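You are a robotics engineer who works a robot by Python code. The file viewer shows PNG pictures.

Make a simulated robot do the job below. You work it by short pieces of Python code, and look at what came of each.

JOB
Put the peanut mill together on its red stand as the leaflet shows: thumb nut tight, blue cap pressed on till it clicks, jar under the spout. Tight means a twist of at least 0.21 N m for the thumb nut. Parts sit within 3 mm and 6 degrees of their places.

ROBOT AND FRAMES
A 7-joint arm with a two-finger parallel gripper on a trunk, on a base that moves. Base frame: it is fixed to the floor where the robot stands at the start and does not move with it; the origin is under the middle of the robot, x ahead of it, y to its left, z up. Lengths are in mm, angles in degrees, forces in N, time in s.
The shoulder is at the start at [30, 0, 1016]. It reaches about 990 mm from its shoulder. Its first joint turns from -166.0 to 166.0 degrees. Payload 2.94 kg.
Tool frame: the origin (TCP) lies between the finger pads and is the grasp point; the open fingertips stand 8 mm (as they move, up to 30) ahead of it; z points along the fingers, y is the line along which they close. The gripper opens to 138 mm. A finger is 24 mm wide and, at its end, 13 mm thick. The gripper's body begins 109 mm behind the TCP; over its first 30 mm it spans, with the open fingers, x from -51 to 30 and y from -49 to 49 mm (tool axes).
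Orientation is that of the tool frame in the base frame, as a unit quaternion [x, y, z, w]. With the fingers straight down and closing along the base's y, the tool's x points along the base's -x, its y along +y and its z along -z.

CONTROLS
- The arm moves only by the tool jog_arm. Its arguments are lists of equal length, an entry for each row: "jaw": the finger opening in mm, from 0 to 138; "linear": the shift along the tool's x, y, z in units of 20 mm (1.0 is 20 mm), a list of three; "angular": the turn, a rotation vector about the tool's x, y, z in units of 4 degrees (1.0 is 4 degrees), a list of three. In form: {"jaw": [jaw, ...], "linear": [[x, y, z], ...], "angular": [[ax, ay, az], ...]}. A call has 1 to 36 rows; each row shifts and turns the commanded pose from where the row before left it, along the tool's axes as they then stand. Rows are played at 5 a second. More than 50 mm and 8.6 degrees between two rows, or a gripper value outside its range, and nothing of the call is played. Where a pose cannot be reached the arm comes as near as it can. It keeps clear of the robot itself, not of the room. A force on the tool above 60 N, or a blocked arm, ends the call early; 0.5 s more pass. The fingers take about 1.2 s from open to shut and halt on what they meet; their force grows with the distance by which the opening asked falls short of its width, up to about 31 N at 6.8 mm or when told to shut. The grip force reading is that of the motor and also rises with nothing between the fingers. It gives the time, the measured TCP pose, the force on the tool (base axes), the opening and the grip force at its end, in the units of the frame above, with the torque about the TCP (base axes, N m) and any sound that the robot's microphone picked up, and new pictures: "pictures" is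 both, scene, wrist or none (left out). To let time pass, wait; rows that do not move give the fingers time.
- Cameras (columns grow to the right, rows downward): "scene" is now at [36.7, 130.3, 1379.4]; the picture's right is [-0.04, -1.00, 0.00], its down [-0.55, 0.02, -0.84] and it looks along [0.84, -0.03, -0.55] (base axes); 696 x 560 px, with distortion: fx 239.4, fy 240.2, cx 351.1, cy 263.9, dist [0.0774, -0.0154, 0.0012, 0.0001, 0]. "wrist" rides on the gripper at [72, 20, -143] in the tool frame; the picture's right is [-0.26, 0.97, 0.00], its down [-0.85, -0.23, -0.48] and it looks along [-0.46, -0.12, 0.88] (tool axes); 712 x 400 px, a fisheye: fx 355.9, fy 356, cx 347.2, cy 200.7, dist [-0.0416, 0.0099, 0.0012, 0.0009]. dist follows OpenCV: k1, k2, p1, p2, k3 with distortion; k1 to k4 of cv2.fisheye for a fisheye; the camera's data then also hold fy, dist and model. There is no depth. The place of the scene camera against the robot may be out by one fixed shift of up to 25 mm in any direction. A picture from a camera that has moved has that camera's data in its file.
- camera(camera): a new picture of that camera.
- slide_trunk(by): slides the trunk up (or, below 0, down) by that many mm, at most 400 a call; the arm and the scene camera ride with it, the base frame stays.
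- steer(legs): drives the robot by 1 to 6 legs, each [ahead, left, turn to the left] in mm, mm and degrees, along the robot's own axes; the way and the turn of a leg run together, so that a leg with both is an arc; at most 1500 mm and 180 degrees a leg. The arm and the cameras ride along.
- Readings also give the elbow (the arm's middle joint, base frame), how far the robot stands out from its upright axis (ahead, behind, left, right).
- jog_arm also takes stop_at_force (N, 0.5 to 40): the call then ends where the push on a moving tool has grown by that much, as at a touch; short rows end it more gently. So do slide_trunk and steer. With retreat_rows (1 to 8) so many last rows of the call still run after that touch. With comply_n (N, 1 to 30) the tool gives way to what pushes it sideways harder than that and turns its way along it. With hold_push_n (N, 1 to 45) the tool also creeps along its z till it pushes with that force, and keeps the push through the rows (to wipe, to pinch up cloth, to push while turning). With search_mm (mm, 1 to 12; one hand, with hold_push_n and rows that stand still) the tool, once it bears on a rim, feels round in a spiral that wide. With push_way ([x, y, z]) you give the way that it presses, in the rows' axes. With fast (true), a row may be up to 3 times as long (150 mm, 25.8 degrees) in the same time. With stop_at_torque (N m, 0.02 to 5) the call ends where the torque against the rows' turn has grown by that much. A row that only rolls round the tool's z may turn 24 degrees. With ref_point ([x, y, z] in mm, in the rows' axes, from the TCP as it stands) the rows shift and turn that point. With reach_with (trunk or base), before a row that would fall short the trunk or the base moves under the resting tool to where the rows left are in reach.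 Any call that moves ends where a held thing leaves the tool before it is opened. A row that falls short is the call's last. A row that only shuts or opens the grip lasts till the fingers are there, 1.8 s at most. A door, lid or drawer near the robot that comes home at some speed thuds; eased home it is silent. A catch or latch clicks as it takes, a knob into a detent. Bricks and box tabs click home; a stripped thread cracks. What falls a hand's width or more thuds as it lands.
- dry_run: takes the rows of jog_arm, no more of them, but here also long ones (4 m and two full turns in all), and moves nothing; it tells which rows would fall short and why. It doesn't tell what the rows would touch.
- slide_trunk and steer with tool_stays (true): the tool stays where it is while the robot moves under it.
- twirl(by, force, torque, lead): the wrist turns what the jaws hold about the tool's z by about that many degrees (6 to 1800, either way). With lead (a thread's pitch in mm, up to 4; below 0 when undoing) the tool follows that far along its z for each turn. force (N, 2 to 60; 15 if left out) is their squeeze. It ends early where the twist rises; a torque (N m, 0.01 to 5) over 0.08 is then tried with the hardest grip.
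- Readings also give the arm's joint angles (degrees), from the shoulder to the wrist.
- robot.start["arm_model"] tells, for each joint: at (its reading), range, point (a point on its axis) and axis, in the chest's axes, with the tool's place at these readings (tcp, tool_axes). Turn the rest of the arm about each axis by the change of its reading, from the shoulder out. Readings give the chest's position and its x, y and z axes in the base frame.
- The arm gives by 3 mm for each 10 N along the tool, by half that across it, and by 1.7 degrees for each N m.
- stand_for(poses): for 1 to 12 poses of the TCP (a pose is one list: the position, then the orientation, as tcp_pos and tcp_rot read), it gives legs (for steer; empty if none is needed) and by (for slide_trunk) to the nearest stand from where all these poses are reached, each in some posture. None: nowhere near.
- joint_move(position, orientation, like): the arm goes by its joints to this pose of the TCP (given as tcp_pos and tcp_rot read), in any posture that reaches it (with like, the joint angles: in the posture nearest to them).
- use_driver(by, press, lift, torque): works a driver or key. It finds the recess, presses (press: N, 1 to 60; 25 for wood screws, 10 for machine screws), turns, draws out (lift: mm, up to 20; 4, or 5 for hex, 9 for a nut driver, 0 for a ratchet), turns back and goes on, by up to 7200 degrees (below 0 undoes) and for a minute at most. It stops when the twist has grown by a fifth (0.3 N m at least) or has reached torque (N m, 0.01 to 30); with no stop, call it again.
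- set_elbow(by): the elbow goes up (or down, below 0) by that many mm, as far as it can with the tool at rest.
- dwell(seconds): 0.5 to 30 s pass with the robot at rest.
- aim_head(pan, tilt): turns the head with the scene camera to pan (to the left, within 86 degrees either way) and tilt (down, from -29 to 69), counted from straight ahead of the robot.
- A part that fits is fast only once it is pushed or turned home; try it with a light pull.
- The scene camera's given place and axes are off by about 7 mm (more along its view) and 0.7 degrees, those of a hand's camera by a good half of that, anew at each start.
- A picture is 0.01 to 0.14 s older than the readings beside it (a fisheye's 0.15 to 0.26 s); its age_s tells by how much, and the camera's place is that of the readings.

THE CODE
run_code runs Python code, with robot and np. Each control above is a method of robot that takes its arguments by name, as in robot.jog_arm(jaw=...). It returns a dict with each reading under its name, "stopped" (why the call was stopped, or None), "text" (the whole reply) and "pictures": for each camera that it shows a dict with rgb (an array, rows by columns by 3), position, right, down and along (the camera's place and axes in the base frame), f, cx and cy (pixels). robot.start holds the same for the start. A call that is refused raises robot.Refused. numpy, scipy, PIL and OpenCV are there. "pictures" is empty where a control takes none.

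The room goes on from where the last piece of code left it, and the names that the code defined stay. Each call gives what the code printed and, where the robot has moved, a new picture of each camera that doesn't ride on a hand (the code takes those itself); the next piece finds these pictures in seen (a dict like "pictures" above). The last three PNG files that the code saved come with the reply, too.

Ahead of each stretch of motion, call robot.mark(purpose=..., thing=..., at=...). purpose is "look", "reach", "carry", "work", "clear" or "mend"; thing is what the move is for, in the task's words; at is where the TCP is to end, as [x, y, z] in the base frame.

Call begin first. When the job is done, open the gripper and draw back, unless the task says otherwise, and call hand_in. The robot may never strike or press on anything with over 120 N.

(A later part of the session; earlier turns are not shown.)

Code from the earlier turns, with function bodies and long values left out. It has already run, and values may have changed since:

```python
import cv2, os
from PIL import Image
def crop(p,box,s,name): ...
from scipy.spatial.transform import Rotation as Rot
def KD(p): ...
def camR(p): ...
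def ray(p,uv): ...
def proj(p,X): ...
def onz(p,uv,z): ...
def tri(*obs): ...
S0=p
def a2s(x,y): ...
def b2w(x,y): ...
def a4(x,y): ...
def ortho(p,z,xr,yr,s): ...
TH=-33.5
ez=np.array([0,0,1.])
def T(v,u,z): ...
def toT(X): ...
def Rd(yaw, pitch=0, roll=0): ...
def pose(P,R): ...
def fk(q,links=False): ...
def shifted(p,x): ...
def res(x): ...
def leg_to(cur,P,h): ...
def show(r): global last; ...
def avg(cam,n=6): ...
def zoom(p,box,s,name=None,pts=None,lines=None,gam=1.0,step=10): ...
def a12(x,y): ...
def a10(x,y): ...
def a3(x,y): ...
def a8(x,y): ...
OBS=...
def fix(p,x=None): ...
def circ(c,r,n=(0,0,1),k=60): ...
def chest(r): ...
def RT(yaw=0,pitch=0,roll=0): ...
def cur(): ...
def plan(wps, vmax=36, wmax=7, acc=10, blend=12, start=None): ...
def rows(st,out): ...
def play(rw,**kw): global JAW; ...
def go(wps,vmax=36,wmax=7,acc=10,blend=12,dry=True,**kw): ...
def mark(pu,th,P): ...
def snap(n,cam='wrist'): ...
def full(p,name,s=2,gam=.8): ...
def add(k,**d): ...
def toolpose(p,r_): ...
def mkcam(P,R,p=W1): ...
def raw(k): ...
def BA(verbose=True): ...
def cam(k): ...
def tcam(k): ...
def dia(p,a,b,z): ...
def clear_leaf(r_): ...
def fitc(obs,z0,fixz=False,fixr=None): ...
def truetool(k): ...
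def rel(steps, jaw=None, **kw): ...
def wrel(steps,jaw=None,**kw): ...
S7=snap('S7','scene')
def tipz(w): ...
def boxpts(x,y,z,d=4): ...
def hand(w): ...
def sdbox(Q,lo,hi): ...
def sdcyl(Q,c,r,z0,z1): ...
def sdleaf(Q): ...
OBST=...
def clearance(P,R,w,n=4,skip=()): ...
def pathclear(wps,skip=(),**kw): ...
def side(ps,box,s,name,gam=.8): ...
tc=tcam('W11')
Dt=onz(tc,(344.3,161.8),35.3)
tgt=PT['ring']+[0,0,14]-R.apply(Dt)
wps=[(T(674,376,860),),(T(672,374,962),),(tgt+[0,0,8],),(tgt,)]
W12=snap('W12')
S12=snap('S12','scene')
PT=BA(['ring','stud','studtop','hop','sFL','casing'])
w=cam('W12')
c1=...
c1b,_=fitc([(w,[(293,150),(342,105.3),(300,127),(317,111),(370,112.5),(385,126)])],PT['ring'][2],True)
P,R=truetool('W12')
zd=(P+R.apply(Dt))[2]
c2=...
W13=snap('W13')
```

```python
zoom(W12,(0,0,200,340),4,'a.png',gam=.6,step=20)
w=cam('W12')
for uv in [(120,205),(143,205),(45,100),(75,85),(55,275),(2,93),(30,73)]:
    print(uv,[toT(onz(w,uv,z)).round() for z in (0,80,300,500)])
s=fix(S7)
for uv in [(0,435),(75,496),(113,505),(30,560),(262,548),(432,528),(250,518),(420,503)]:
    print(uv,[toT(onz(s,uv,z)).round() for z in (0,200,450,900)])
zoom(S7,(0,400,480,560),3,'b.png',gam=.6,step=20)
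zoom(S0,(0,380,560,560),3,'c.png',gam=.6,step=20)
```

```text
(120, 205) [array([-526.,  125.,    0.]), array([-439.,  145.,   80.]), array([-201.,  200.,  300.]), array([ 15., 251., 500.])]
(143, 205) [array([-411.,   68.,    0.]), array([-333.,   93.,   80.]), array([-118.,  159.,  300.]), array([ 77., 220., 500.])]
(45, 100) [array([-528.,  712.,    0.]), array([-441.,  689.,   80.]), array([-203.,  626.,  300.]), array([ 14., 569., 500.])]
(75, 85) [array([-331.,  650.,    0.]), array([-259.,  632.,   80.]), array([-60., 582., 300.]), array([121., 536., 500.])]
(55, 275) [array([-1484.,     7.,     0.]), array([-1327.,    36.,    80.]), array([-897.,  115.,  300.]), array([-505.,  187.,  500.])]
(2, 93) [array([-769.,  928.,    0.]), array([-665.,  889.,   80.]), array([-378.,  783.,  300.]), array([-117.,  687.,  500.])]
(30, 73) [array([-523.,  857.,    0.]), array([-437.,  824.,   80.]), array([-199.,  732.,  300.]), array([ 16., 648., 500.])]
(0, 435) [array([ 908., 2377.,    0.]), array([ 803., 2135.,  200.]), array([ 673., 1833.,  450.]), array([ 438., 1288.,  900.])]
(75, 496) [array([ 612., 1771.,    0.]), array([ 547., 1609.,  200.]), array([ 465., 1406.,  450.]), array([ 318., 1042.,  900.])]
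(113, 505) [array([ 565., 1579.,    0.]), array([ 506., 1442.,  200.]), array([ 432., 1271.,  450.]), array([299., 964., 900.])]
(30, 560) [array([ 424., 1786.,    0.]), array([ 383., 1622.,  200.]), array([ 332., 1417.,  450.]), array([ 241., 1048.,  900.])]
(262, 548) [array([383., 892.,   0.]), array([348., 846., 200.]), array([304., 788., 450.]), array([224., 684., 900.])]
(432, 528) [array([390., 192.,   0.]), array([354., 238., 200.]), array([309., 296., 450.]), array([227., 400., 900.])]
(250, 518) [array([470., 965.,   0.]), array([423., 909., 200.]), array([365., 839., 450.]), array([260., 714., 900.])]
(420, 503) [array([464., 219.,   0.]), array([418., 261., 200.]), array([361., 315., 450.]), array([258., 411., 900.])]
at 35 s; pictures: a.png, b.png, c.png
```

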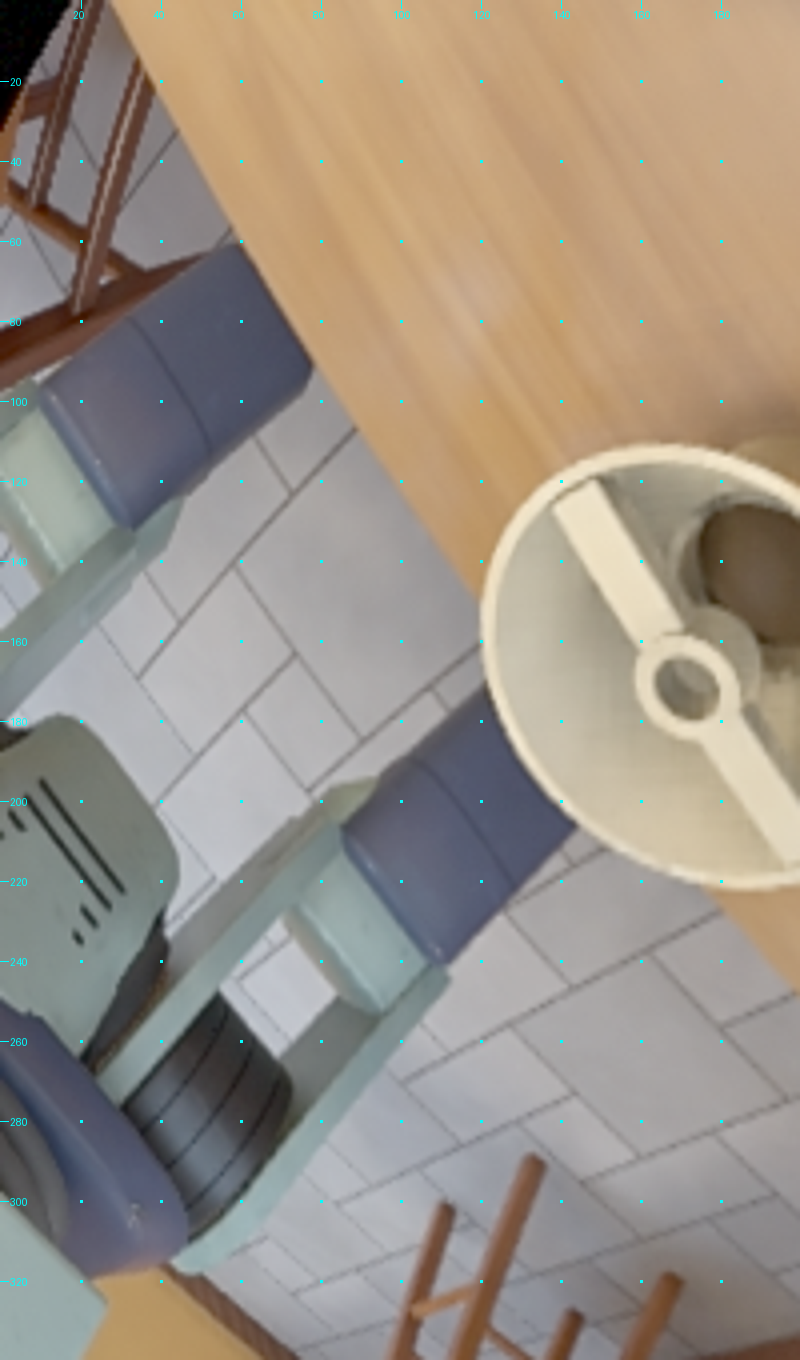

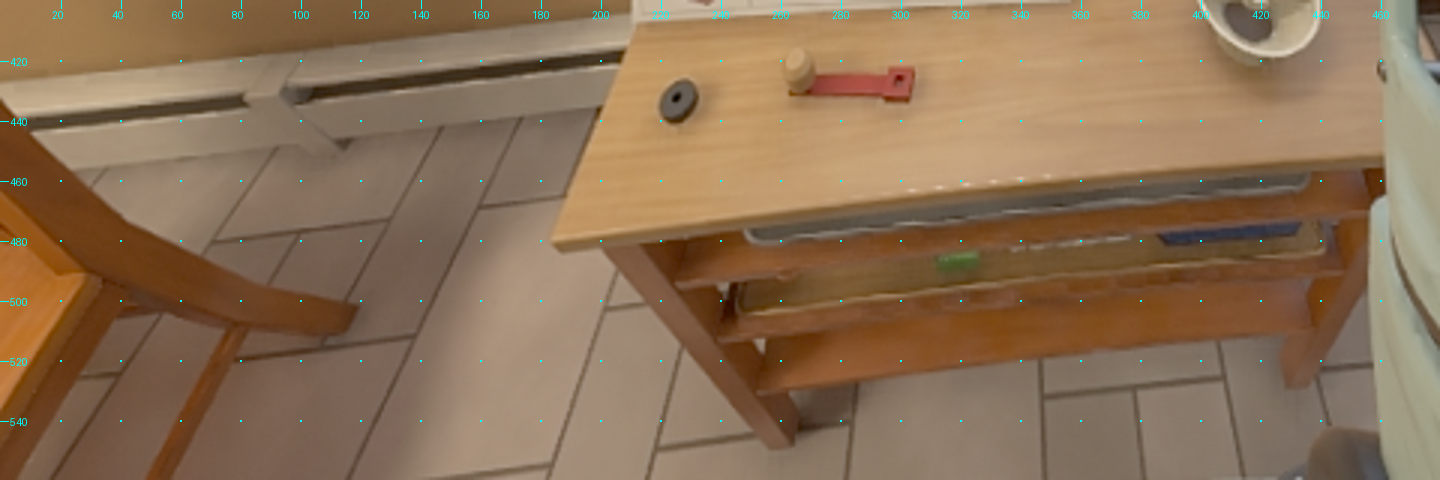

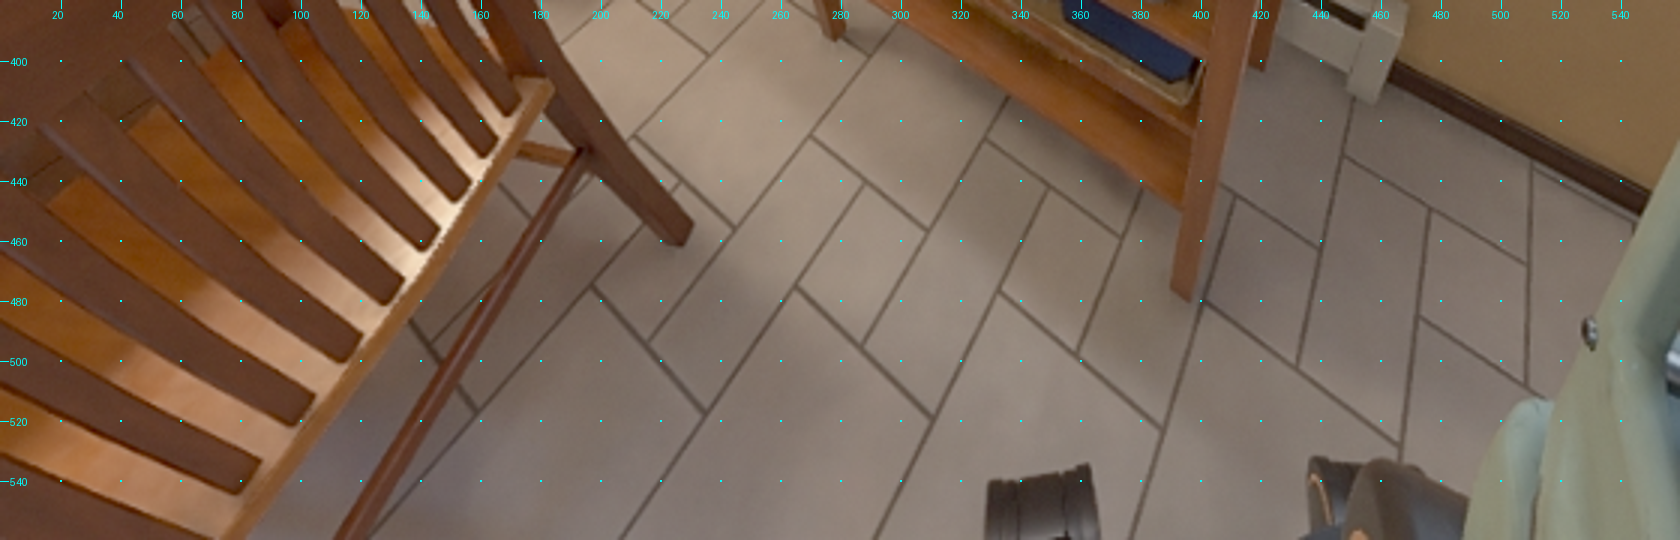

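```python
mark('clear','brass disc',T(619,317,990))
r=rel([[0,0,0]],23)
r=go([(T(619,317.5,985),None,23)],vmax=24,acc=9)
W14=snap('W14');zoom(W14,(250,50,450,220),6,'a.png',gam=.7)
Hc=T(779,722,0)
mark('reach','mill housing',T(779,722,845))
wps=[(T(640,355,1050),RT(-65,3),40),(T(690,450,1115),RT(-15,0),60)];print(pathclear(wps,wmax=8))
r=go(wps,wmax=8)
L=leg_to(last['robot x, y, heading'],T(84,542,0),TH);print(L)
r=robot.steer(legs=[L]);show(r);print(toT(list(r['robot x, y, heading'][:2])+[0]),r['robot x, y, heading'])
W15=snap('W15');S15=snap('S15','scene');full(W15,'b.png')
```

```text
stop: None | vuz [619.1  316.23 926.7 ] ypr [-100.15    6.11    0.  ] F [-0.36 -0.72  0.8 ] M [-0.01  0.02 -0.02] w 23.3 0.0 q [-12.6, 41.3, -25.4, 97.5, 14.7, 45.1, 80.7]
   mean force [-0.45, -0.39, -0.48]
   joints allow a turn about the tool's z of [120.0, -310.0]
stop: None | vuz [618.46 317.01 985.1 ] ypr [-100.15    6.01    0.05] F [0.28 0.66 0.1 ] M [ 0.03 -0.01 -0.01] w 23.3 0.1 q [-14.1, 35.7, -27.6, 96.1, 12.3, 51.9, 81.8]
   joints allow a turn about the tool's z of [120.0, -310.0]
([((49.5, 'f+', 'leaf'), 11), ((49.9, 'f+', 'leaf'), 10), ((51.9, 'f-', 'ring'), 0), ((52.1, 'f+', 'leaf'), 12)], 15)
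stop: None | vuz [ 691.29  448.32 1113.1 ] ypr [-14.66  -0.09   0.21] F [-0.08 -0.06 -0.7 ] M [-0.03  0.01 -0.03] w 58.5 0.0 q [-8.7, 34.8, -6.0, 69.9, 3.7, 75.4, 15.8]
   joints allow a turn about the tool's z of [170.0, -210.0]
[1.4751557600291307, 129.32860726113674, 1.6000000000000014]
stop: None | vuz [ 693.08  596.89 1114.2 ] ypr [-13.27  -0.15   0.06] F [-0.78  0.45  0.  ] M [-0.05  0.02 -0.04] w 58.5 0.1 q [-8.8, 34.8, -6.0, 69.9, 3.7, 75.4, 16.0]
[ 86.07 544.32   0.  ] [372.2, 406.4, -33.5]
at 42 s; pictures: scene, a.png, b.png
```

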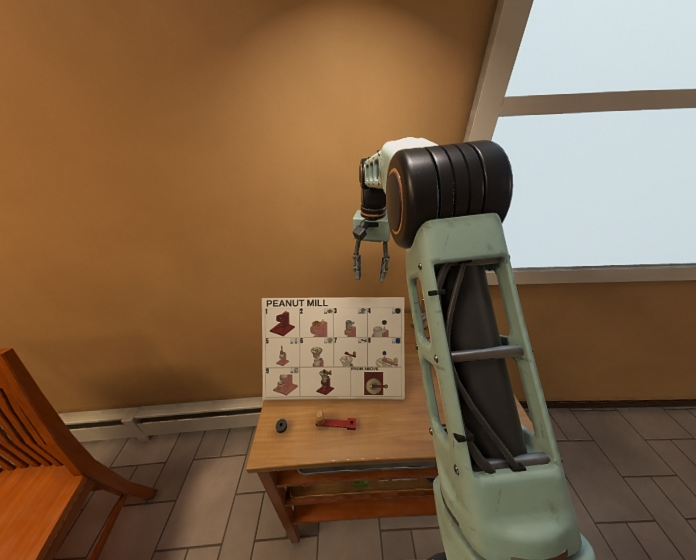

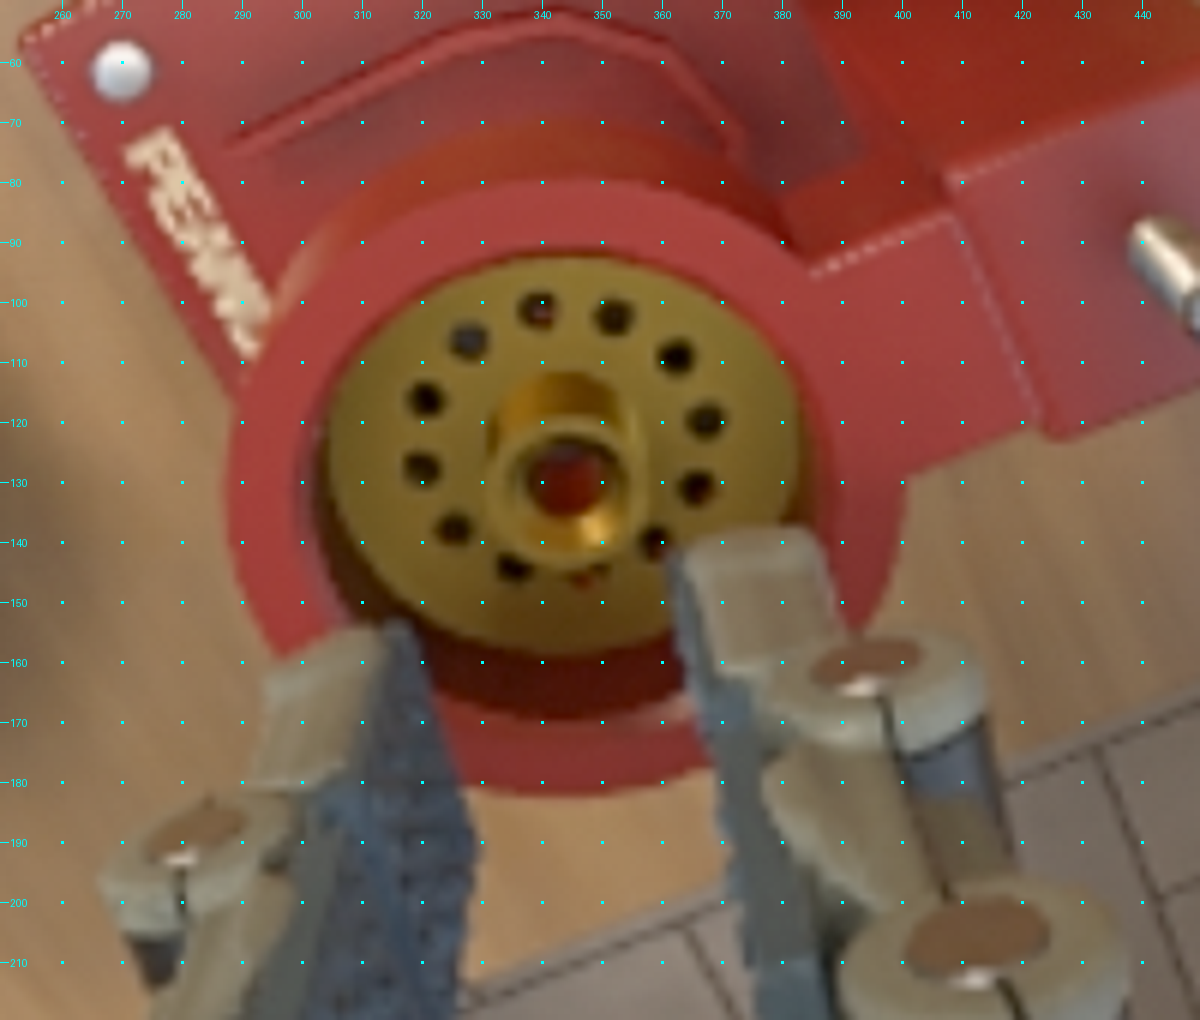

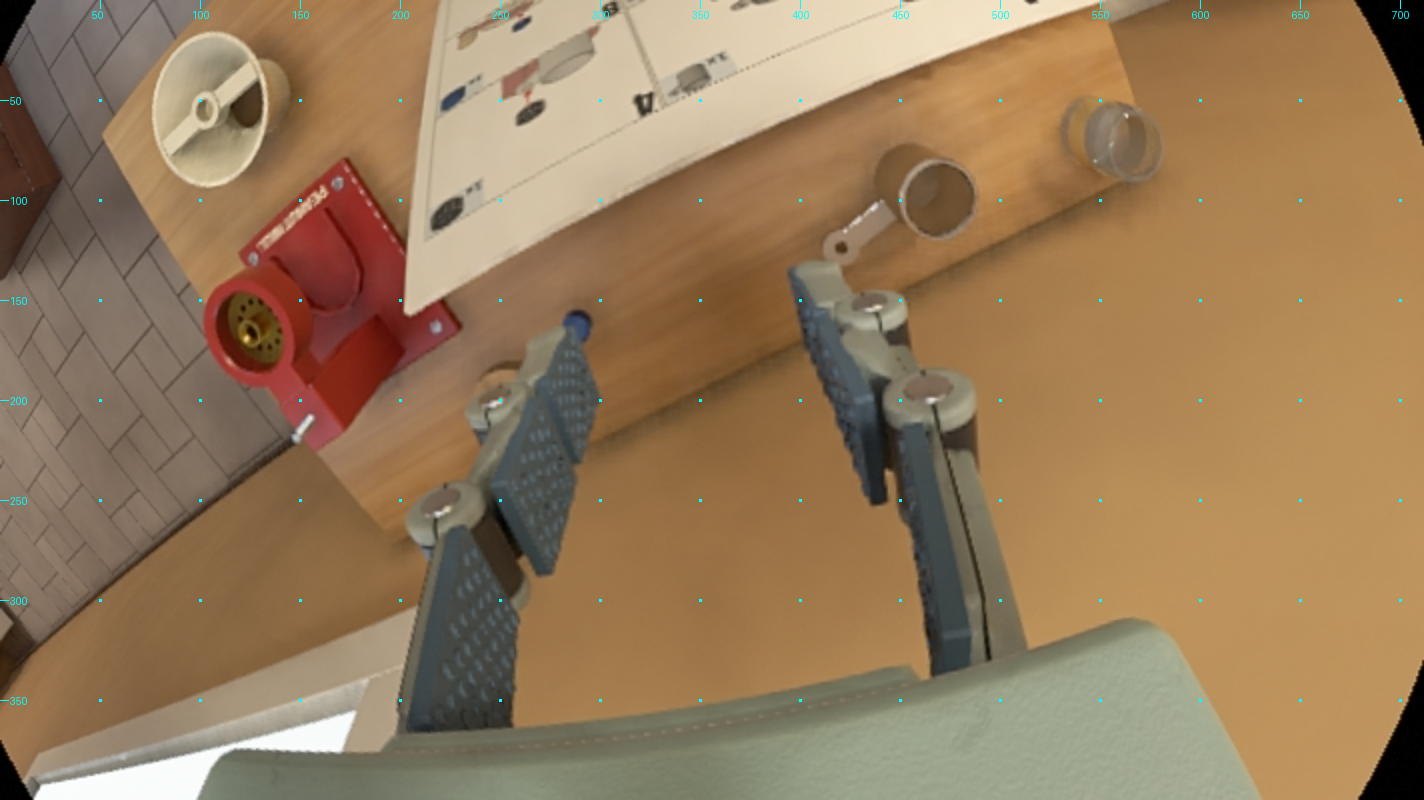

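```python
zoom(W15,(395,35,595,145),8,'a.png',gam=.8)
zoom(W15,(85,70,245,235),7,'b.png',gam=.8)
def leafview(p,a0,a1,b0,b1,s=3):
    o=PT['lTL'];a=PT['lTR']-o;b=PT['lBL']-o
    A,B_=np.meshgrid(np.linspace(a0,a1,int((a1-a0)*420*s)),np.linspace(b0,b1,int((b1-b0)*300*s)))
    X=o+A.ravel()[:,None]*a+B_.ravel()[:,None]*b
    uv=proj(p,X).reshape(*A.shape,2).astype('f4');return cv2.remap(p['rgb'],uv[...,0],uv[...,1],cv2.INTER_CUBIC)
Image.fromarray(np.vstack([np.hstack([leafview(cam(k),.48,1.02,.08,.46,3.2) for k in ks]) for ks in (('W2','W3'),('W15','S1'))])).save('c.png')
```

```text
at 42 s; pictures: a.png, b.png, c.png
```

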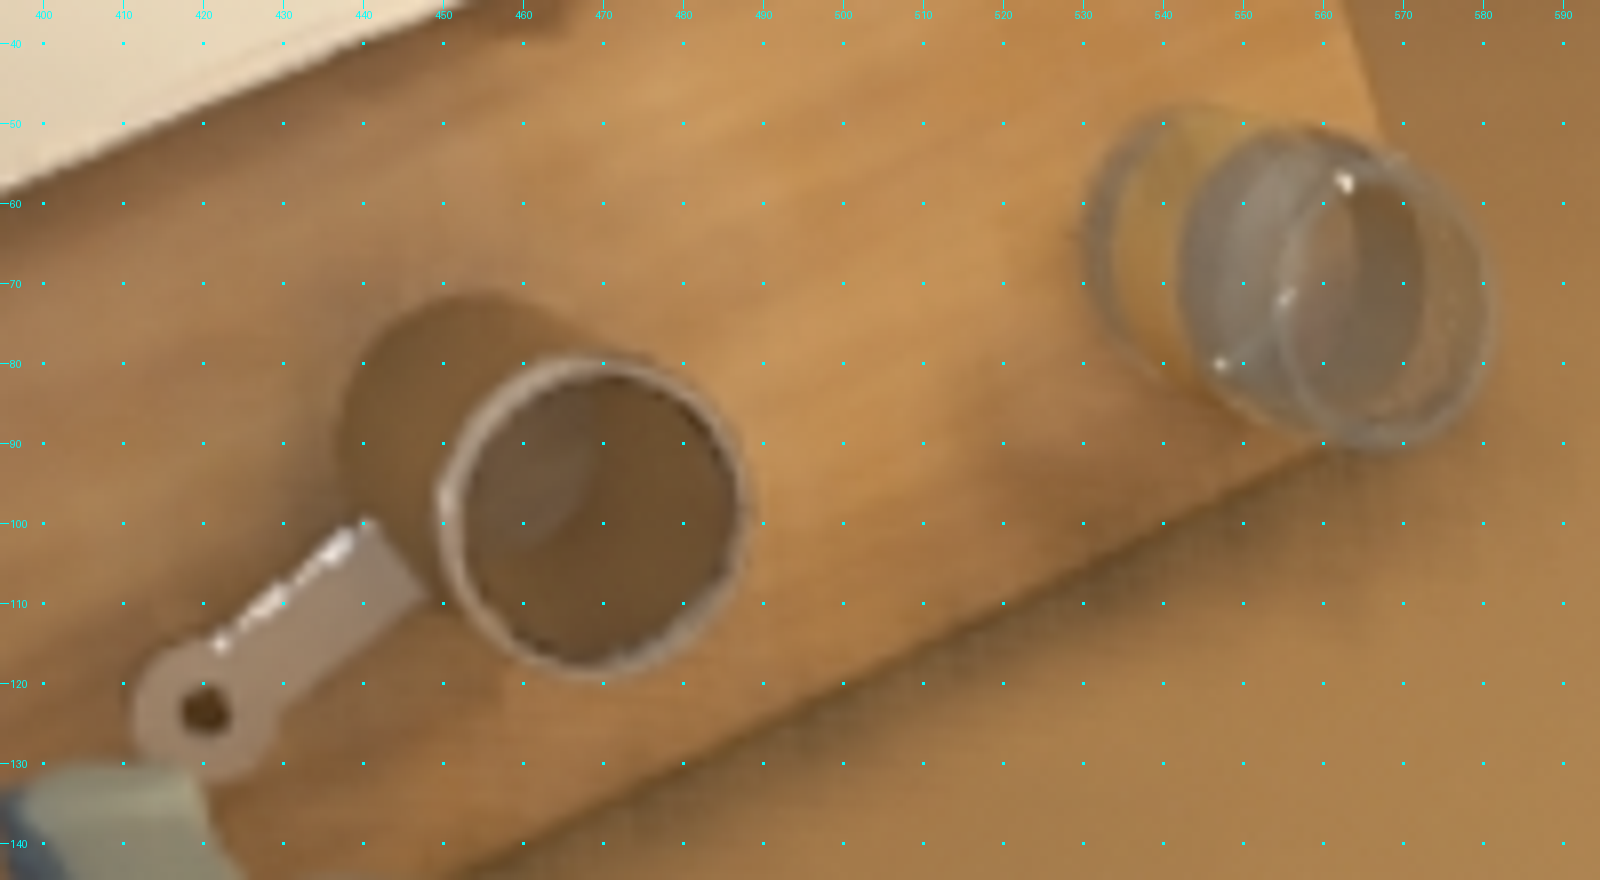

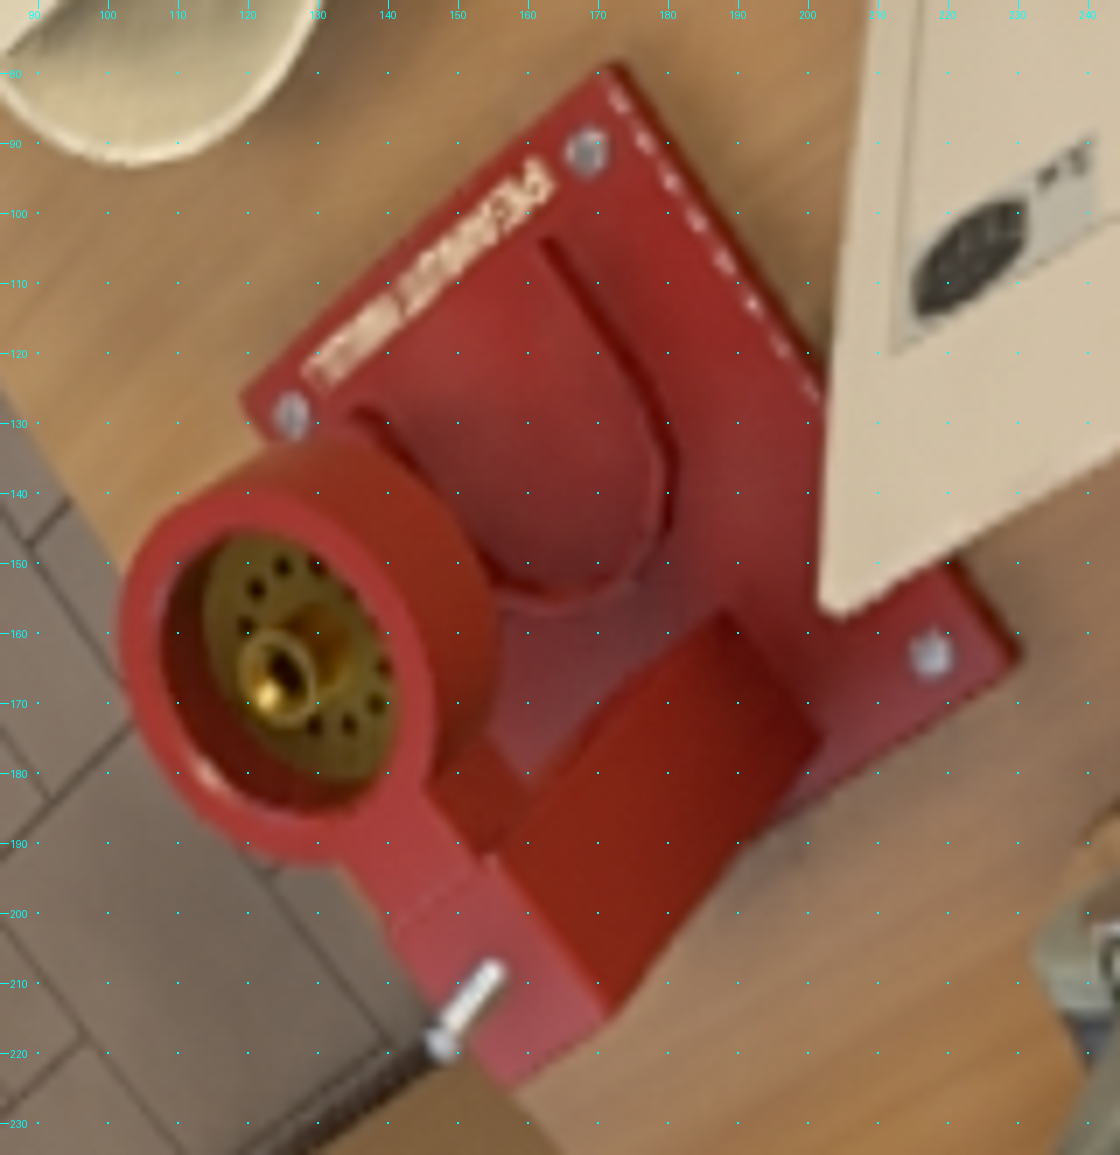

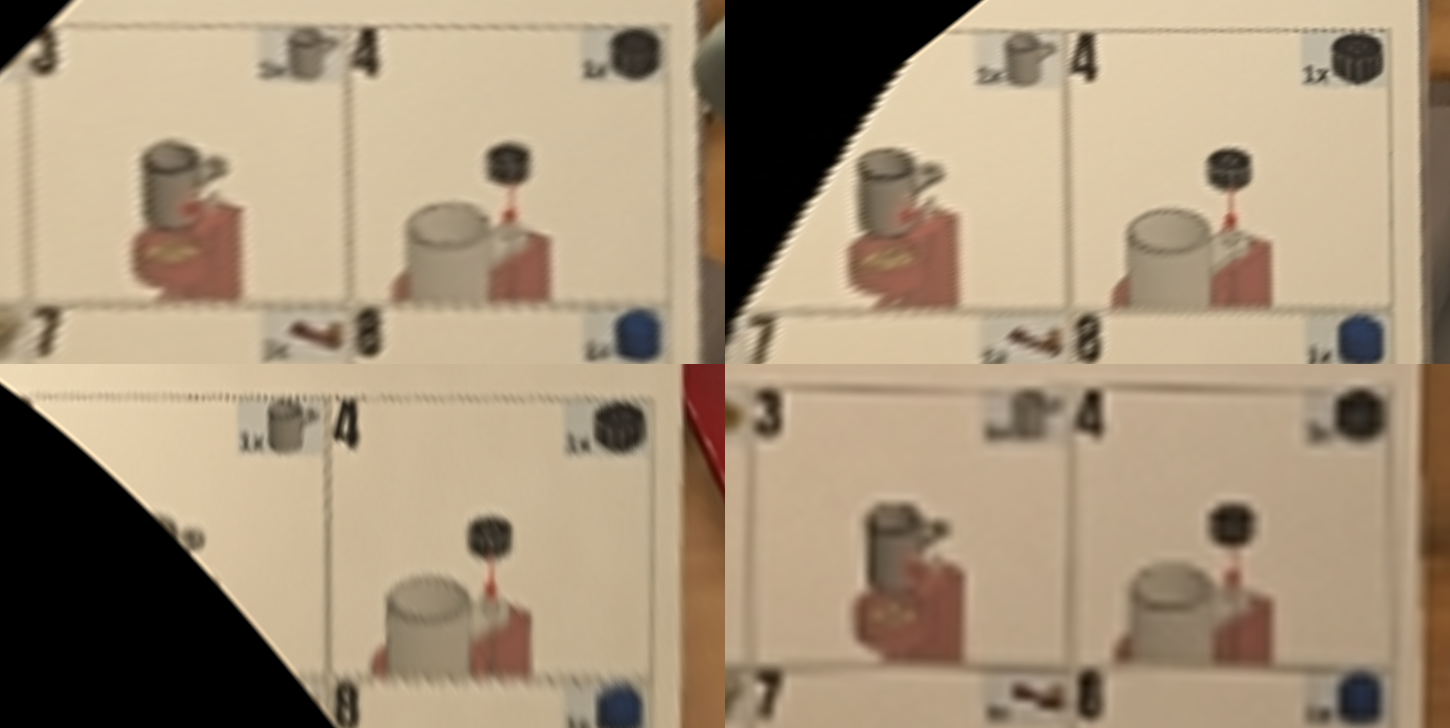

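```python
add('W15',sFL=(168.4,91.3),sFR=(126.2,129),sBL=(217.8,163.2),studtop=(147.6,218.5),stud=(155,208),lTR=(202.5,158),lug=(420.3,123.5),htop=(469.3,99.4),hop=b2w(206,109),tFR=b2w(103,135),boss3=(123.9,166.2))
add('W14',sFL=(269.8,61.5),boss3=(344.2,131.7))
OBS['htop'].pop('W3')
PT=BA(['ring','stud','studtop','hop','sFL','lug','htop','boss3','lTR'])
w15,w4,w5=cam('W15'),cam('W4'),cam('W5')
Ht,_=fitc([(w4,[(629.8,98),(657,51.5),(678.5,86),(650,132.3),(638,66),(672,114),(634,122),(672,60)]),(w15,[(449,99),(489,99),(469,78.8),(469,119.8),(455,84.5),(483,114)])],842)
Hb,_=fitc([(w4,[(573.5,70),(577,50),(586,37),(598,32),(590,99)]),(w15,[(436.5,90),(442,77),(455,71),(450,111)])],777)
fitc([(w15,[(554,72),(582,74),(567,54),(568,91),(578,60),(558,85)]),(cam('W3'),[(700,128),(692,147.5),(685,137),(697,141)])],840)
fitc([(w15,[(529.5,65),(535,51),(544,47.5),(535,79)]),(w4,[(686.5,83),(690,63),(701,53),(691,101),(700,107)])],777)
```

```text
{'S': array([ 2.3 , 14.38,  0.43, -0.01, -0.53, -0.14]), 'W': array([ 2.  ,  0.91, -4.24, -0.49,  0.11,  0.16])} 125.2 cam in tool [  74.35   21.05 -146.96]
ring [620.09 314.13 905.67] {'S1': 0.5, 'S0': 0.4, 'W1': 0.2, 'W3': 0.3, 'W2': 0.2, 'W7': 0.5, 'S7': 0.4}
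stud [690.24 315.07 909.08] {'S1': 0.4, 'S0': 0.5, 'W1': 0.3, 'W3': 0.3, 'W2': 0.3, 'W15': 1.3}
studtop [690.56 314.9  930.65] {'S1': 0.1, 'S0': 0.5, 'W3': 0.2, 'W2': 0.5, 'W12': 0.1, 'W15': 0.3}
hop [469.64 338.61 848.28] {'S1': 0.3, 'S0': 0.3, 'W1': 0.8, 'W2': 0.5, 'W8': 0.5, 'W12': 0.1, 'W15': 1.2}
sFL [570.95 365.38 789.81] {'W0': 0.5, 'S1': 0.1, 'W3': 0.2, 'W2': 0.5, 'S7': 0.1, 'W8': 0.4, 'W12': 0.1, 'W15': 0.4, 'W14': 0.6}
lug [794.63 657.01 793.95] {'W3': 0.4, 'W1': 1.6, 'W4': 0.7, 'W5': 0.5, 'W7': 0.4, 'W15': 0.2}
htop [777.5  725.72 837.89] {'W4': 0.0, 'W15': 0.0}
boss3 [620.08 312.49 904.74] {'W15': 0.1, 'W14': 0.1}
lTR [ 654.07  501.32 1041.82] {'S1': 0.4, 'S0': 0.3, 'W3': 0.6, 'W2': 0.1, 'W7': 0.4, 'W15': 0.2}
circle [777.82 725.82 837.75] dia 54.64 rms 0.33
circle [778.38 724.27 777.26] dia 57.46 rms 1.02
circle [798.55 877.87 844.32] dia 50.44 rms 0.69
circle [800.18 878.73 775.95] dia 57.92 rms 1.02
at 42 s; pictures: none, as the robot has not moved
```

```python
print(toT(onz(w15,[(455,143),(500,119),(555,92),b2w(600,446),b2w(780,348)],777)))
print(toT(onz(cam('W8'),[b2w(1197,300),b2w(1197,455),b2w(1185,170)],777)))
OBST['wall']=lambda Q:853-(Q[:,1]-337)*.018-Q[:,0]
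OBST['casing']=lambda Q:sdbox(Q,(830,-500,935),(870,338,2000))
OBST['jar']=lambda Q:sdcyl(Q,(799,878),28,777,845)
def tipz(w):
    h=w/2;return 33-(66-np.sqrt(66**2-(h-17.4)**2))
def lean(R,deg,az=0):
    # the fingers lean toward azimuth az (table frame), the wrist away from it
    d=T(np.cos(np.radians(az)),np.sin(np.radians(az)),0);return Rot.from_rotvec(np.cross(d,ez)*np.radians(deg))*R
G=T(778,725.2,823)
for y in (45,55,62):
    for l in (2,4):
        R=lean(RT(y),l);P=G-R.apply([0,0,17]);print(y,l,toT(R.apply([0,0,1])),[clearance(P+[0,0,h],R,72,2) for h in (0,50)])
```

```text
[[852.14 693.25 777.  ]
 [848.06 773.84 777.  ]
 [846.14 881.56 777.  ]
 [861.19 418.14 777.  ]
 [851.73 583.7  777.  ]]
[[854.35 275.33 777.  ]
 [855.7  185.49 777.  ]
 [853.69 332.65 777.  ]]
45 2 [ 0.03  0.   -1.  ] [[(1.7, 'body', 'wall'), (16.7, 'f-', 'wall')], [(1.7, 'body', 'wall'), (10.3, 'cam', 'leaf')]]
45 4 [ 0.07  0.   -1.  ] [[(6.2, 'body', 'wall'), (15.4, 'cam', 'leaf')], [(4.9, 'cam', 'leaf'), (6.2, 'body', 'wall')]]
55 2 [ 0.03  0.   -1.  ] [[(2.8, 'body', 'wall'), (11.9, 'f-', 'wall')], [(2.8, 'body', 'wall'), (11.9, 'f-', 'wall')]]
55 4 [ 0.07 -0.   -1.  ] [[(7.3, 'body', 'wall'), (12.4, 'f-', 'wall')], [(7.3, 'body', 'wall'), (12.4, 'f-', 'wall')]]
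62 2 [ 0.03  0.   -1.  ] [[(4.8, 'body', 'wall'), (9.5, 'f-', 'wall')], [(4.8, 'body', 'wall'), (9.5, 'f-', 'wall')]]
62 4 [ 0.07 -0.   -1.  ] [[(9.4, 'body', 'wall'), (10.0, 'f-', 'wall')], [(9.4, 'body', 'wall'), (10.0, 'f-', 'wall')]]
at 42 s; pictures: none, as the robot has not moved
```

```python
Rh=lean(RT(62),4);Ph=G-Rh.apply([0,0,17])
wps=[(T(758,700,1092),lean(RT(45),2),70),(T(771,725,1010),Rh,70),(Ph+T(-2,0,42),Rh,70)]
print(pathclear(wps,wmax=8,blend=18))
mark('reach','mill housing',Ph)
r=go(wps,wmax=8,blend=18);print(clear_leaf(r))
W16=snap('W16');full(W16,'a.png');zoom(W16,(210,50,430,240),6,'b.png',gam=.8)
```

```text
([((11.4, 'body', 'wall'), 17), ((11.5, 'body', 'wall'), 16), ((11.8, 'body', 'wall'), 15), ((12.4, 'body', 'wall'), 14)], 18)
stop: None | vuz [775.61 725.14 882.8 ] ypr [62.19  2.01 -3.71] F [ 0.83  0.19 -0.8 ] M [-0.05 -0.01 -0.01] w 70.1 0.1 q [-12.6, 65.2, 7.6, 52.8, -9.4, 58.5, -42.0]
   joints allow a turn about the tool's z of [240.0, -140.0]
102.24780412324327
at 46 s; pictures: scene, a.png, b.png
```

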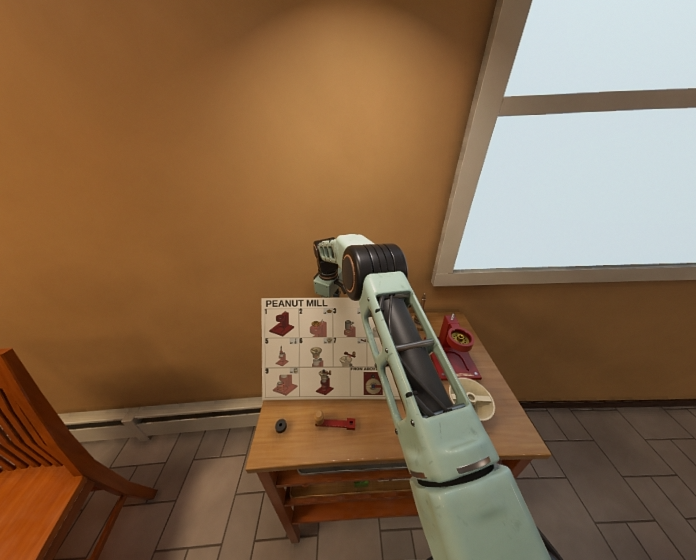

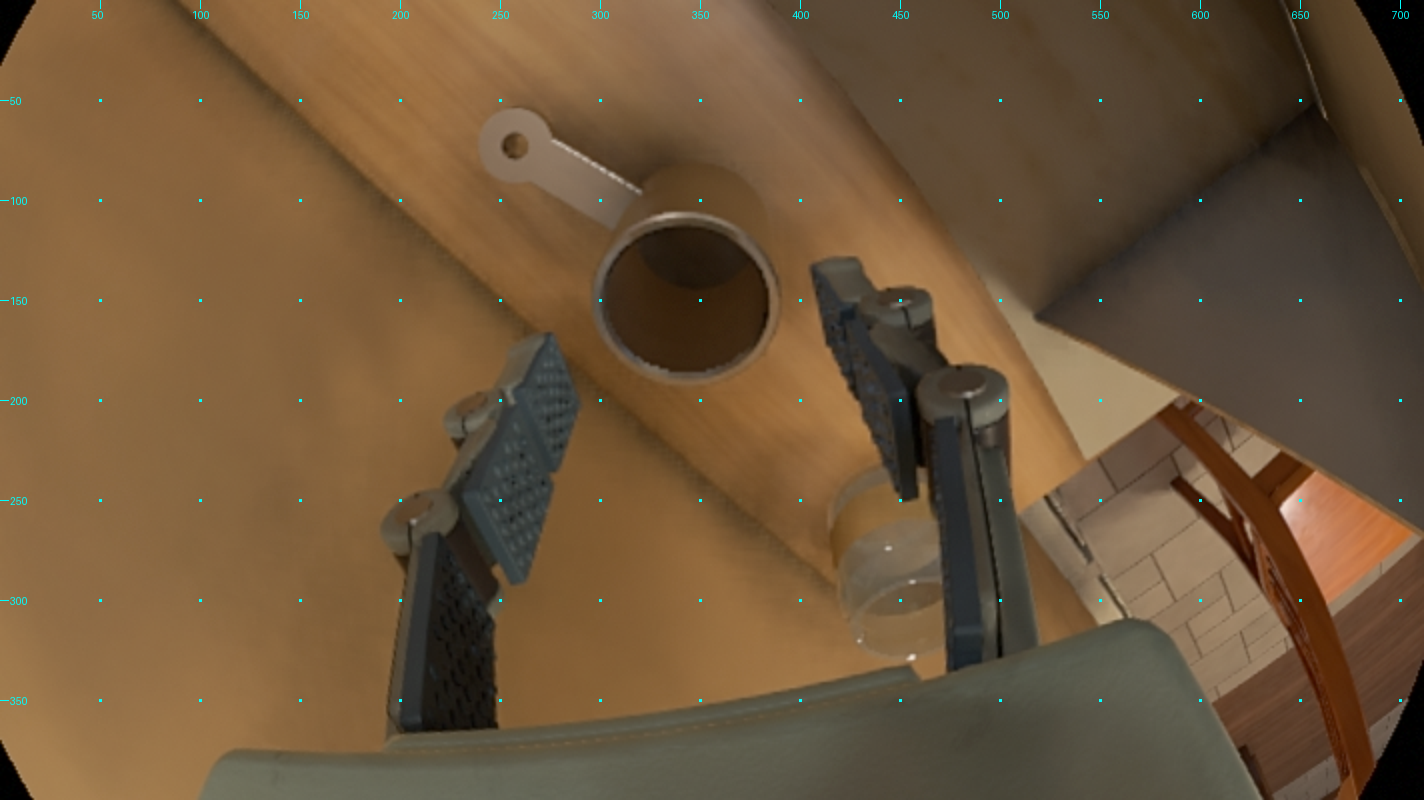

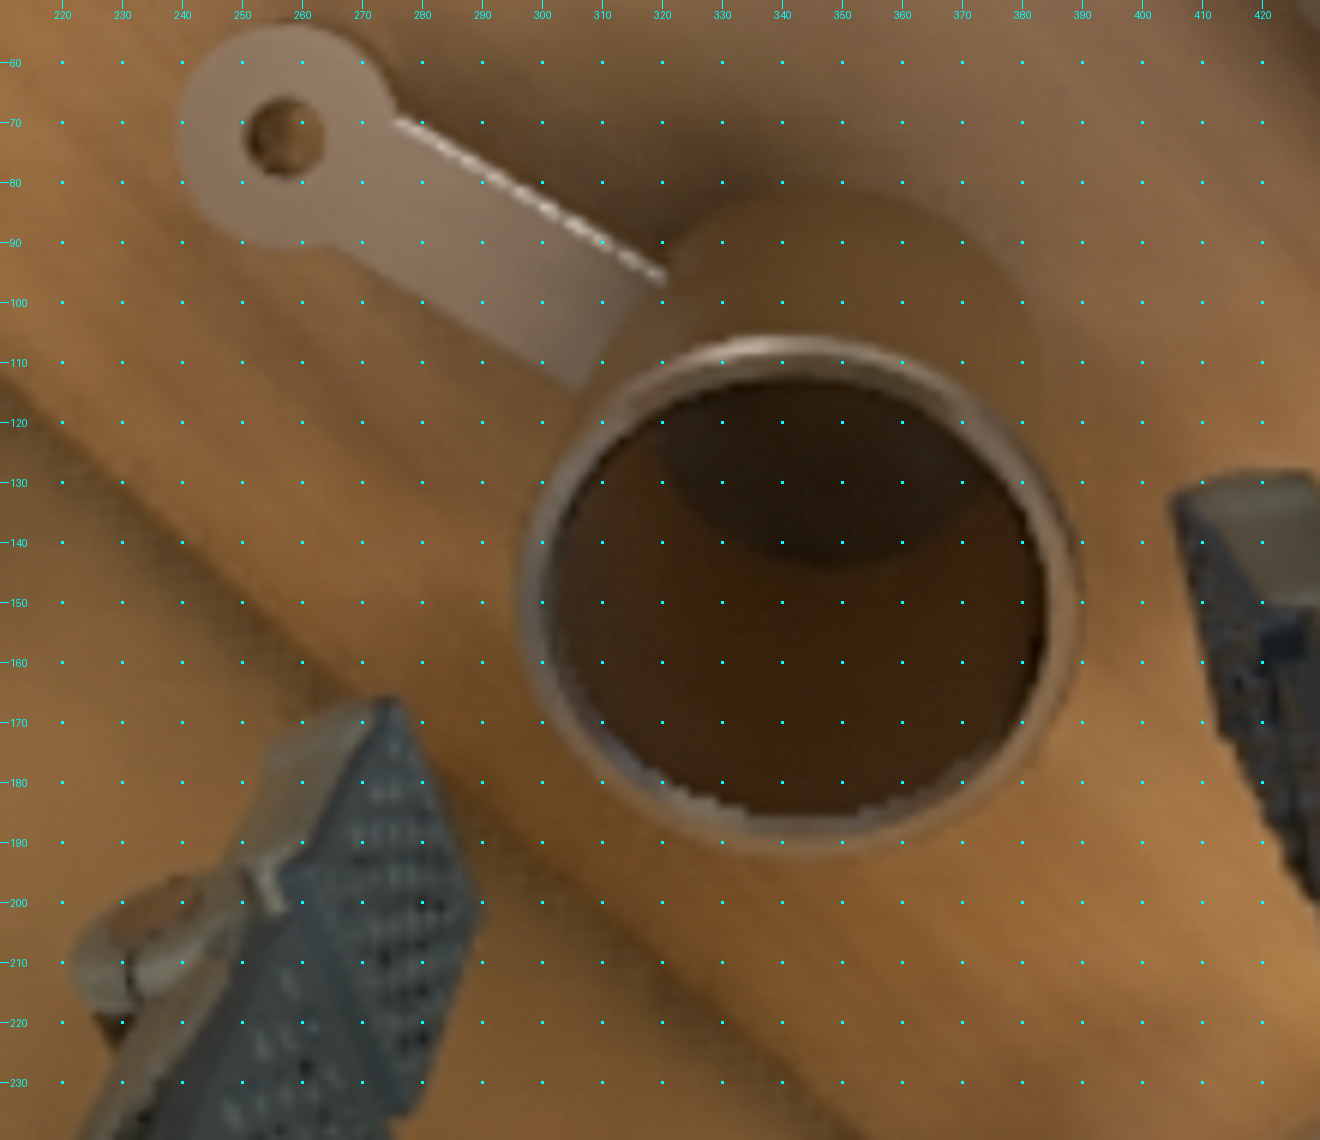

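```python
add('W16',lug=(257.2,72.5),htop=(342.8,149.8))
PT=BA(['lug','htop'])
w16=cam('W16')
rim16=[(295.3,149),(390.5,150),(341,105),(343,192.5),(308,120),(377,119),(309,180),(377,180)]
Ht,_=fitc([(cam('W4'),[(629.8,98),(657,51.5),(678.5,86),(650,132.3),(638,66),(672,114),(634,122),(672,60)]),(cam('W15'),[(449,99),(489,99),(469,78.8),(469,119.8),(455,84.5),(483,114)]),(w16,rim16)],838)
Ht,_=fitc([(w16,rim16)],Ht[2],True)
fitc([(w16,[(250.3,72.5),(264.2,72.5),(257,65.6),(257,79.4)])],PT['lug'][2],True)
fitc([(w16,[(322,90),(335,83),(350,81),(368,87),(380,100)])],777,True)
Pt,Rt=truetool('W16');P,R=cur();print('true-read',toT(Pt-P))
Rh=RT(62,7);G=np.r_[Ht[:2],823];Ph=G-Rh.apply([0,0,16])-(Pt-P)
wps=[(Ph+[0,0,22],Rh,70),(Ph,Rh,70)];print(pathclear(wps,vmax=12,acc=6,wmax=2.5,blend=4))
```

```text
{'S': array([ 3.2 , 14.38,  1.73, -0.01, -0.55, -0.14]), 'W': array([ 1.91,  0.95, -3.65, -0.54,  0.13,  0.16])} 137.3 cam in tool [  74.07   20.88 -146.46]
lug [793.13 654.29 796.88] {'W3': 0.3, 'W1': 2.1, 'W4': 0.4, 'W5': 0.5, 'W7': 0.3, 'W15': 0.4, 'W16': 0.5}
htop [776.3  722.91 839.33] {'W4': 0.3, 'W15': 0.5, 'W16': 0.4}
circle [777.11 723.64 838.68] dia 54.61 rms 0.4
circle [777.07 723.59 838.68] dia 55.2 rms 0.27
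circle [793.37 654.01 796.88] dia 9.77 rms 0.02
circle [776.71 722.78 777.  ] dia 54.11 rms 0.08
true-read [-0.39  1.98  0.86]
([((8.6, 'body', 'wall'), 3), ((8.6, 'body', 'wall'), 4), ((8.6, 'body', 'wall'), 5), ((8.6, 'body', 'wall'), 6)], 7)
at 46 s; pictures: none, as the robot has not moved
```

```python
r=go(wps,vmax=12,acc=6,wmax=2.5,blend=4)
if r['stopped'] is None and np.linalg.norm(r['force'])<3:
    r=rel([[0,0,0]],0)
W17=snap('W17');full(W17,'a.png');zoom(W17,(200,50,430,260),6,'b.png',gam=.8);print(clear_leaf(r))
```

```text
stop: None | vuz [776.25 719.81 839.3 ] ypr [61.91  6.95 -0.1 ] F [0.42 0.64 0.1 ] M [ 0.02  0.   -0.02] w 70.1 0.1 q [-8.0, 69.0, 11.2, 53.5, -6.5, 53.4, -46.8]
   joints allow a turn about the tool's z of [240.0, -140.0]
stop: None | vuz [776.34 719.87 839.  ] ypr [61.79  6.9   0.15] F [-1.05  0.14  0.4 ] M [-0.03  0.05  0.03] w 53.6 30.7 q [-8.0, 69.4, 11.3, 52.6, -6.4, 54.2, -46.9]
   mean force [0.07, 0.16, 0.23]
   joints allow a turn about the tool's z of [240.0, -140.0]
70.22271221244267
at 49 s; pictures: scene, a.png, b.png
```

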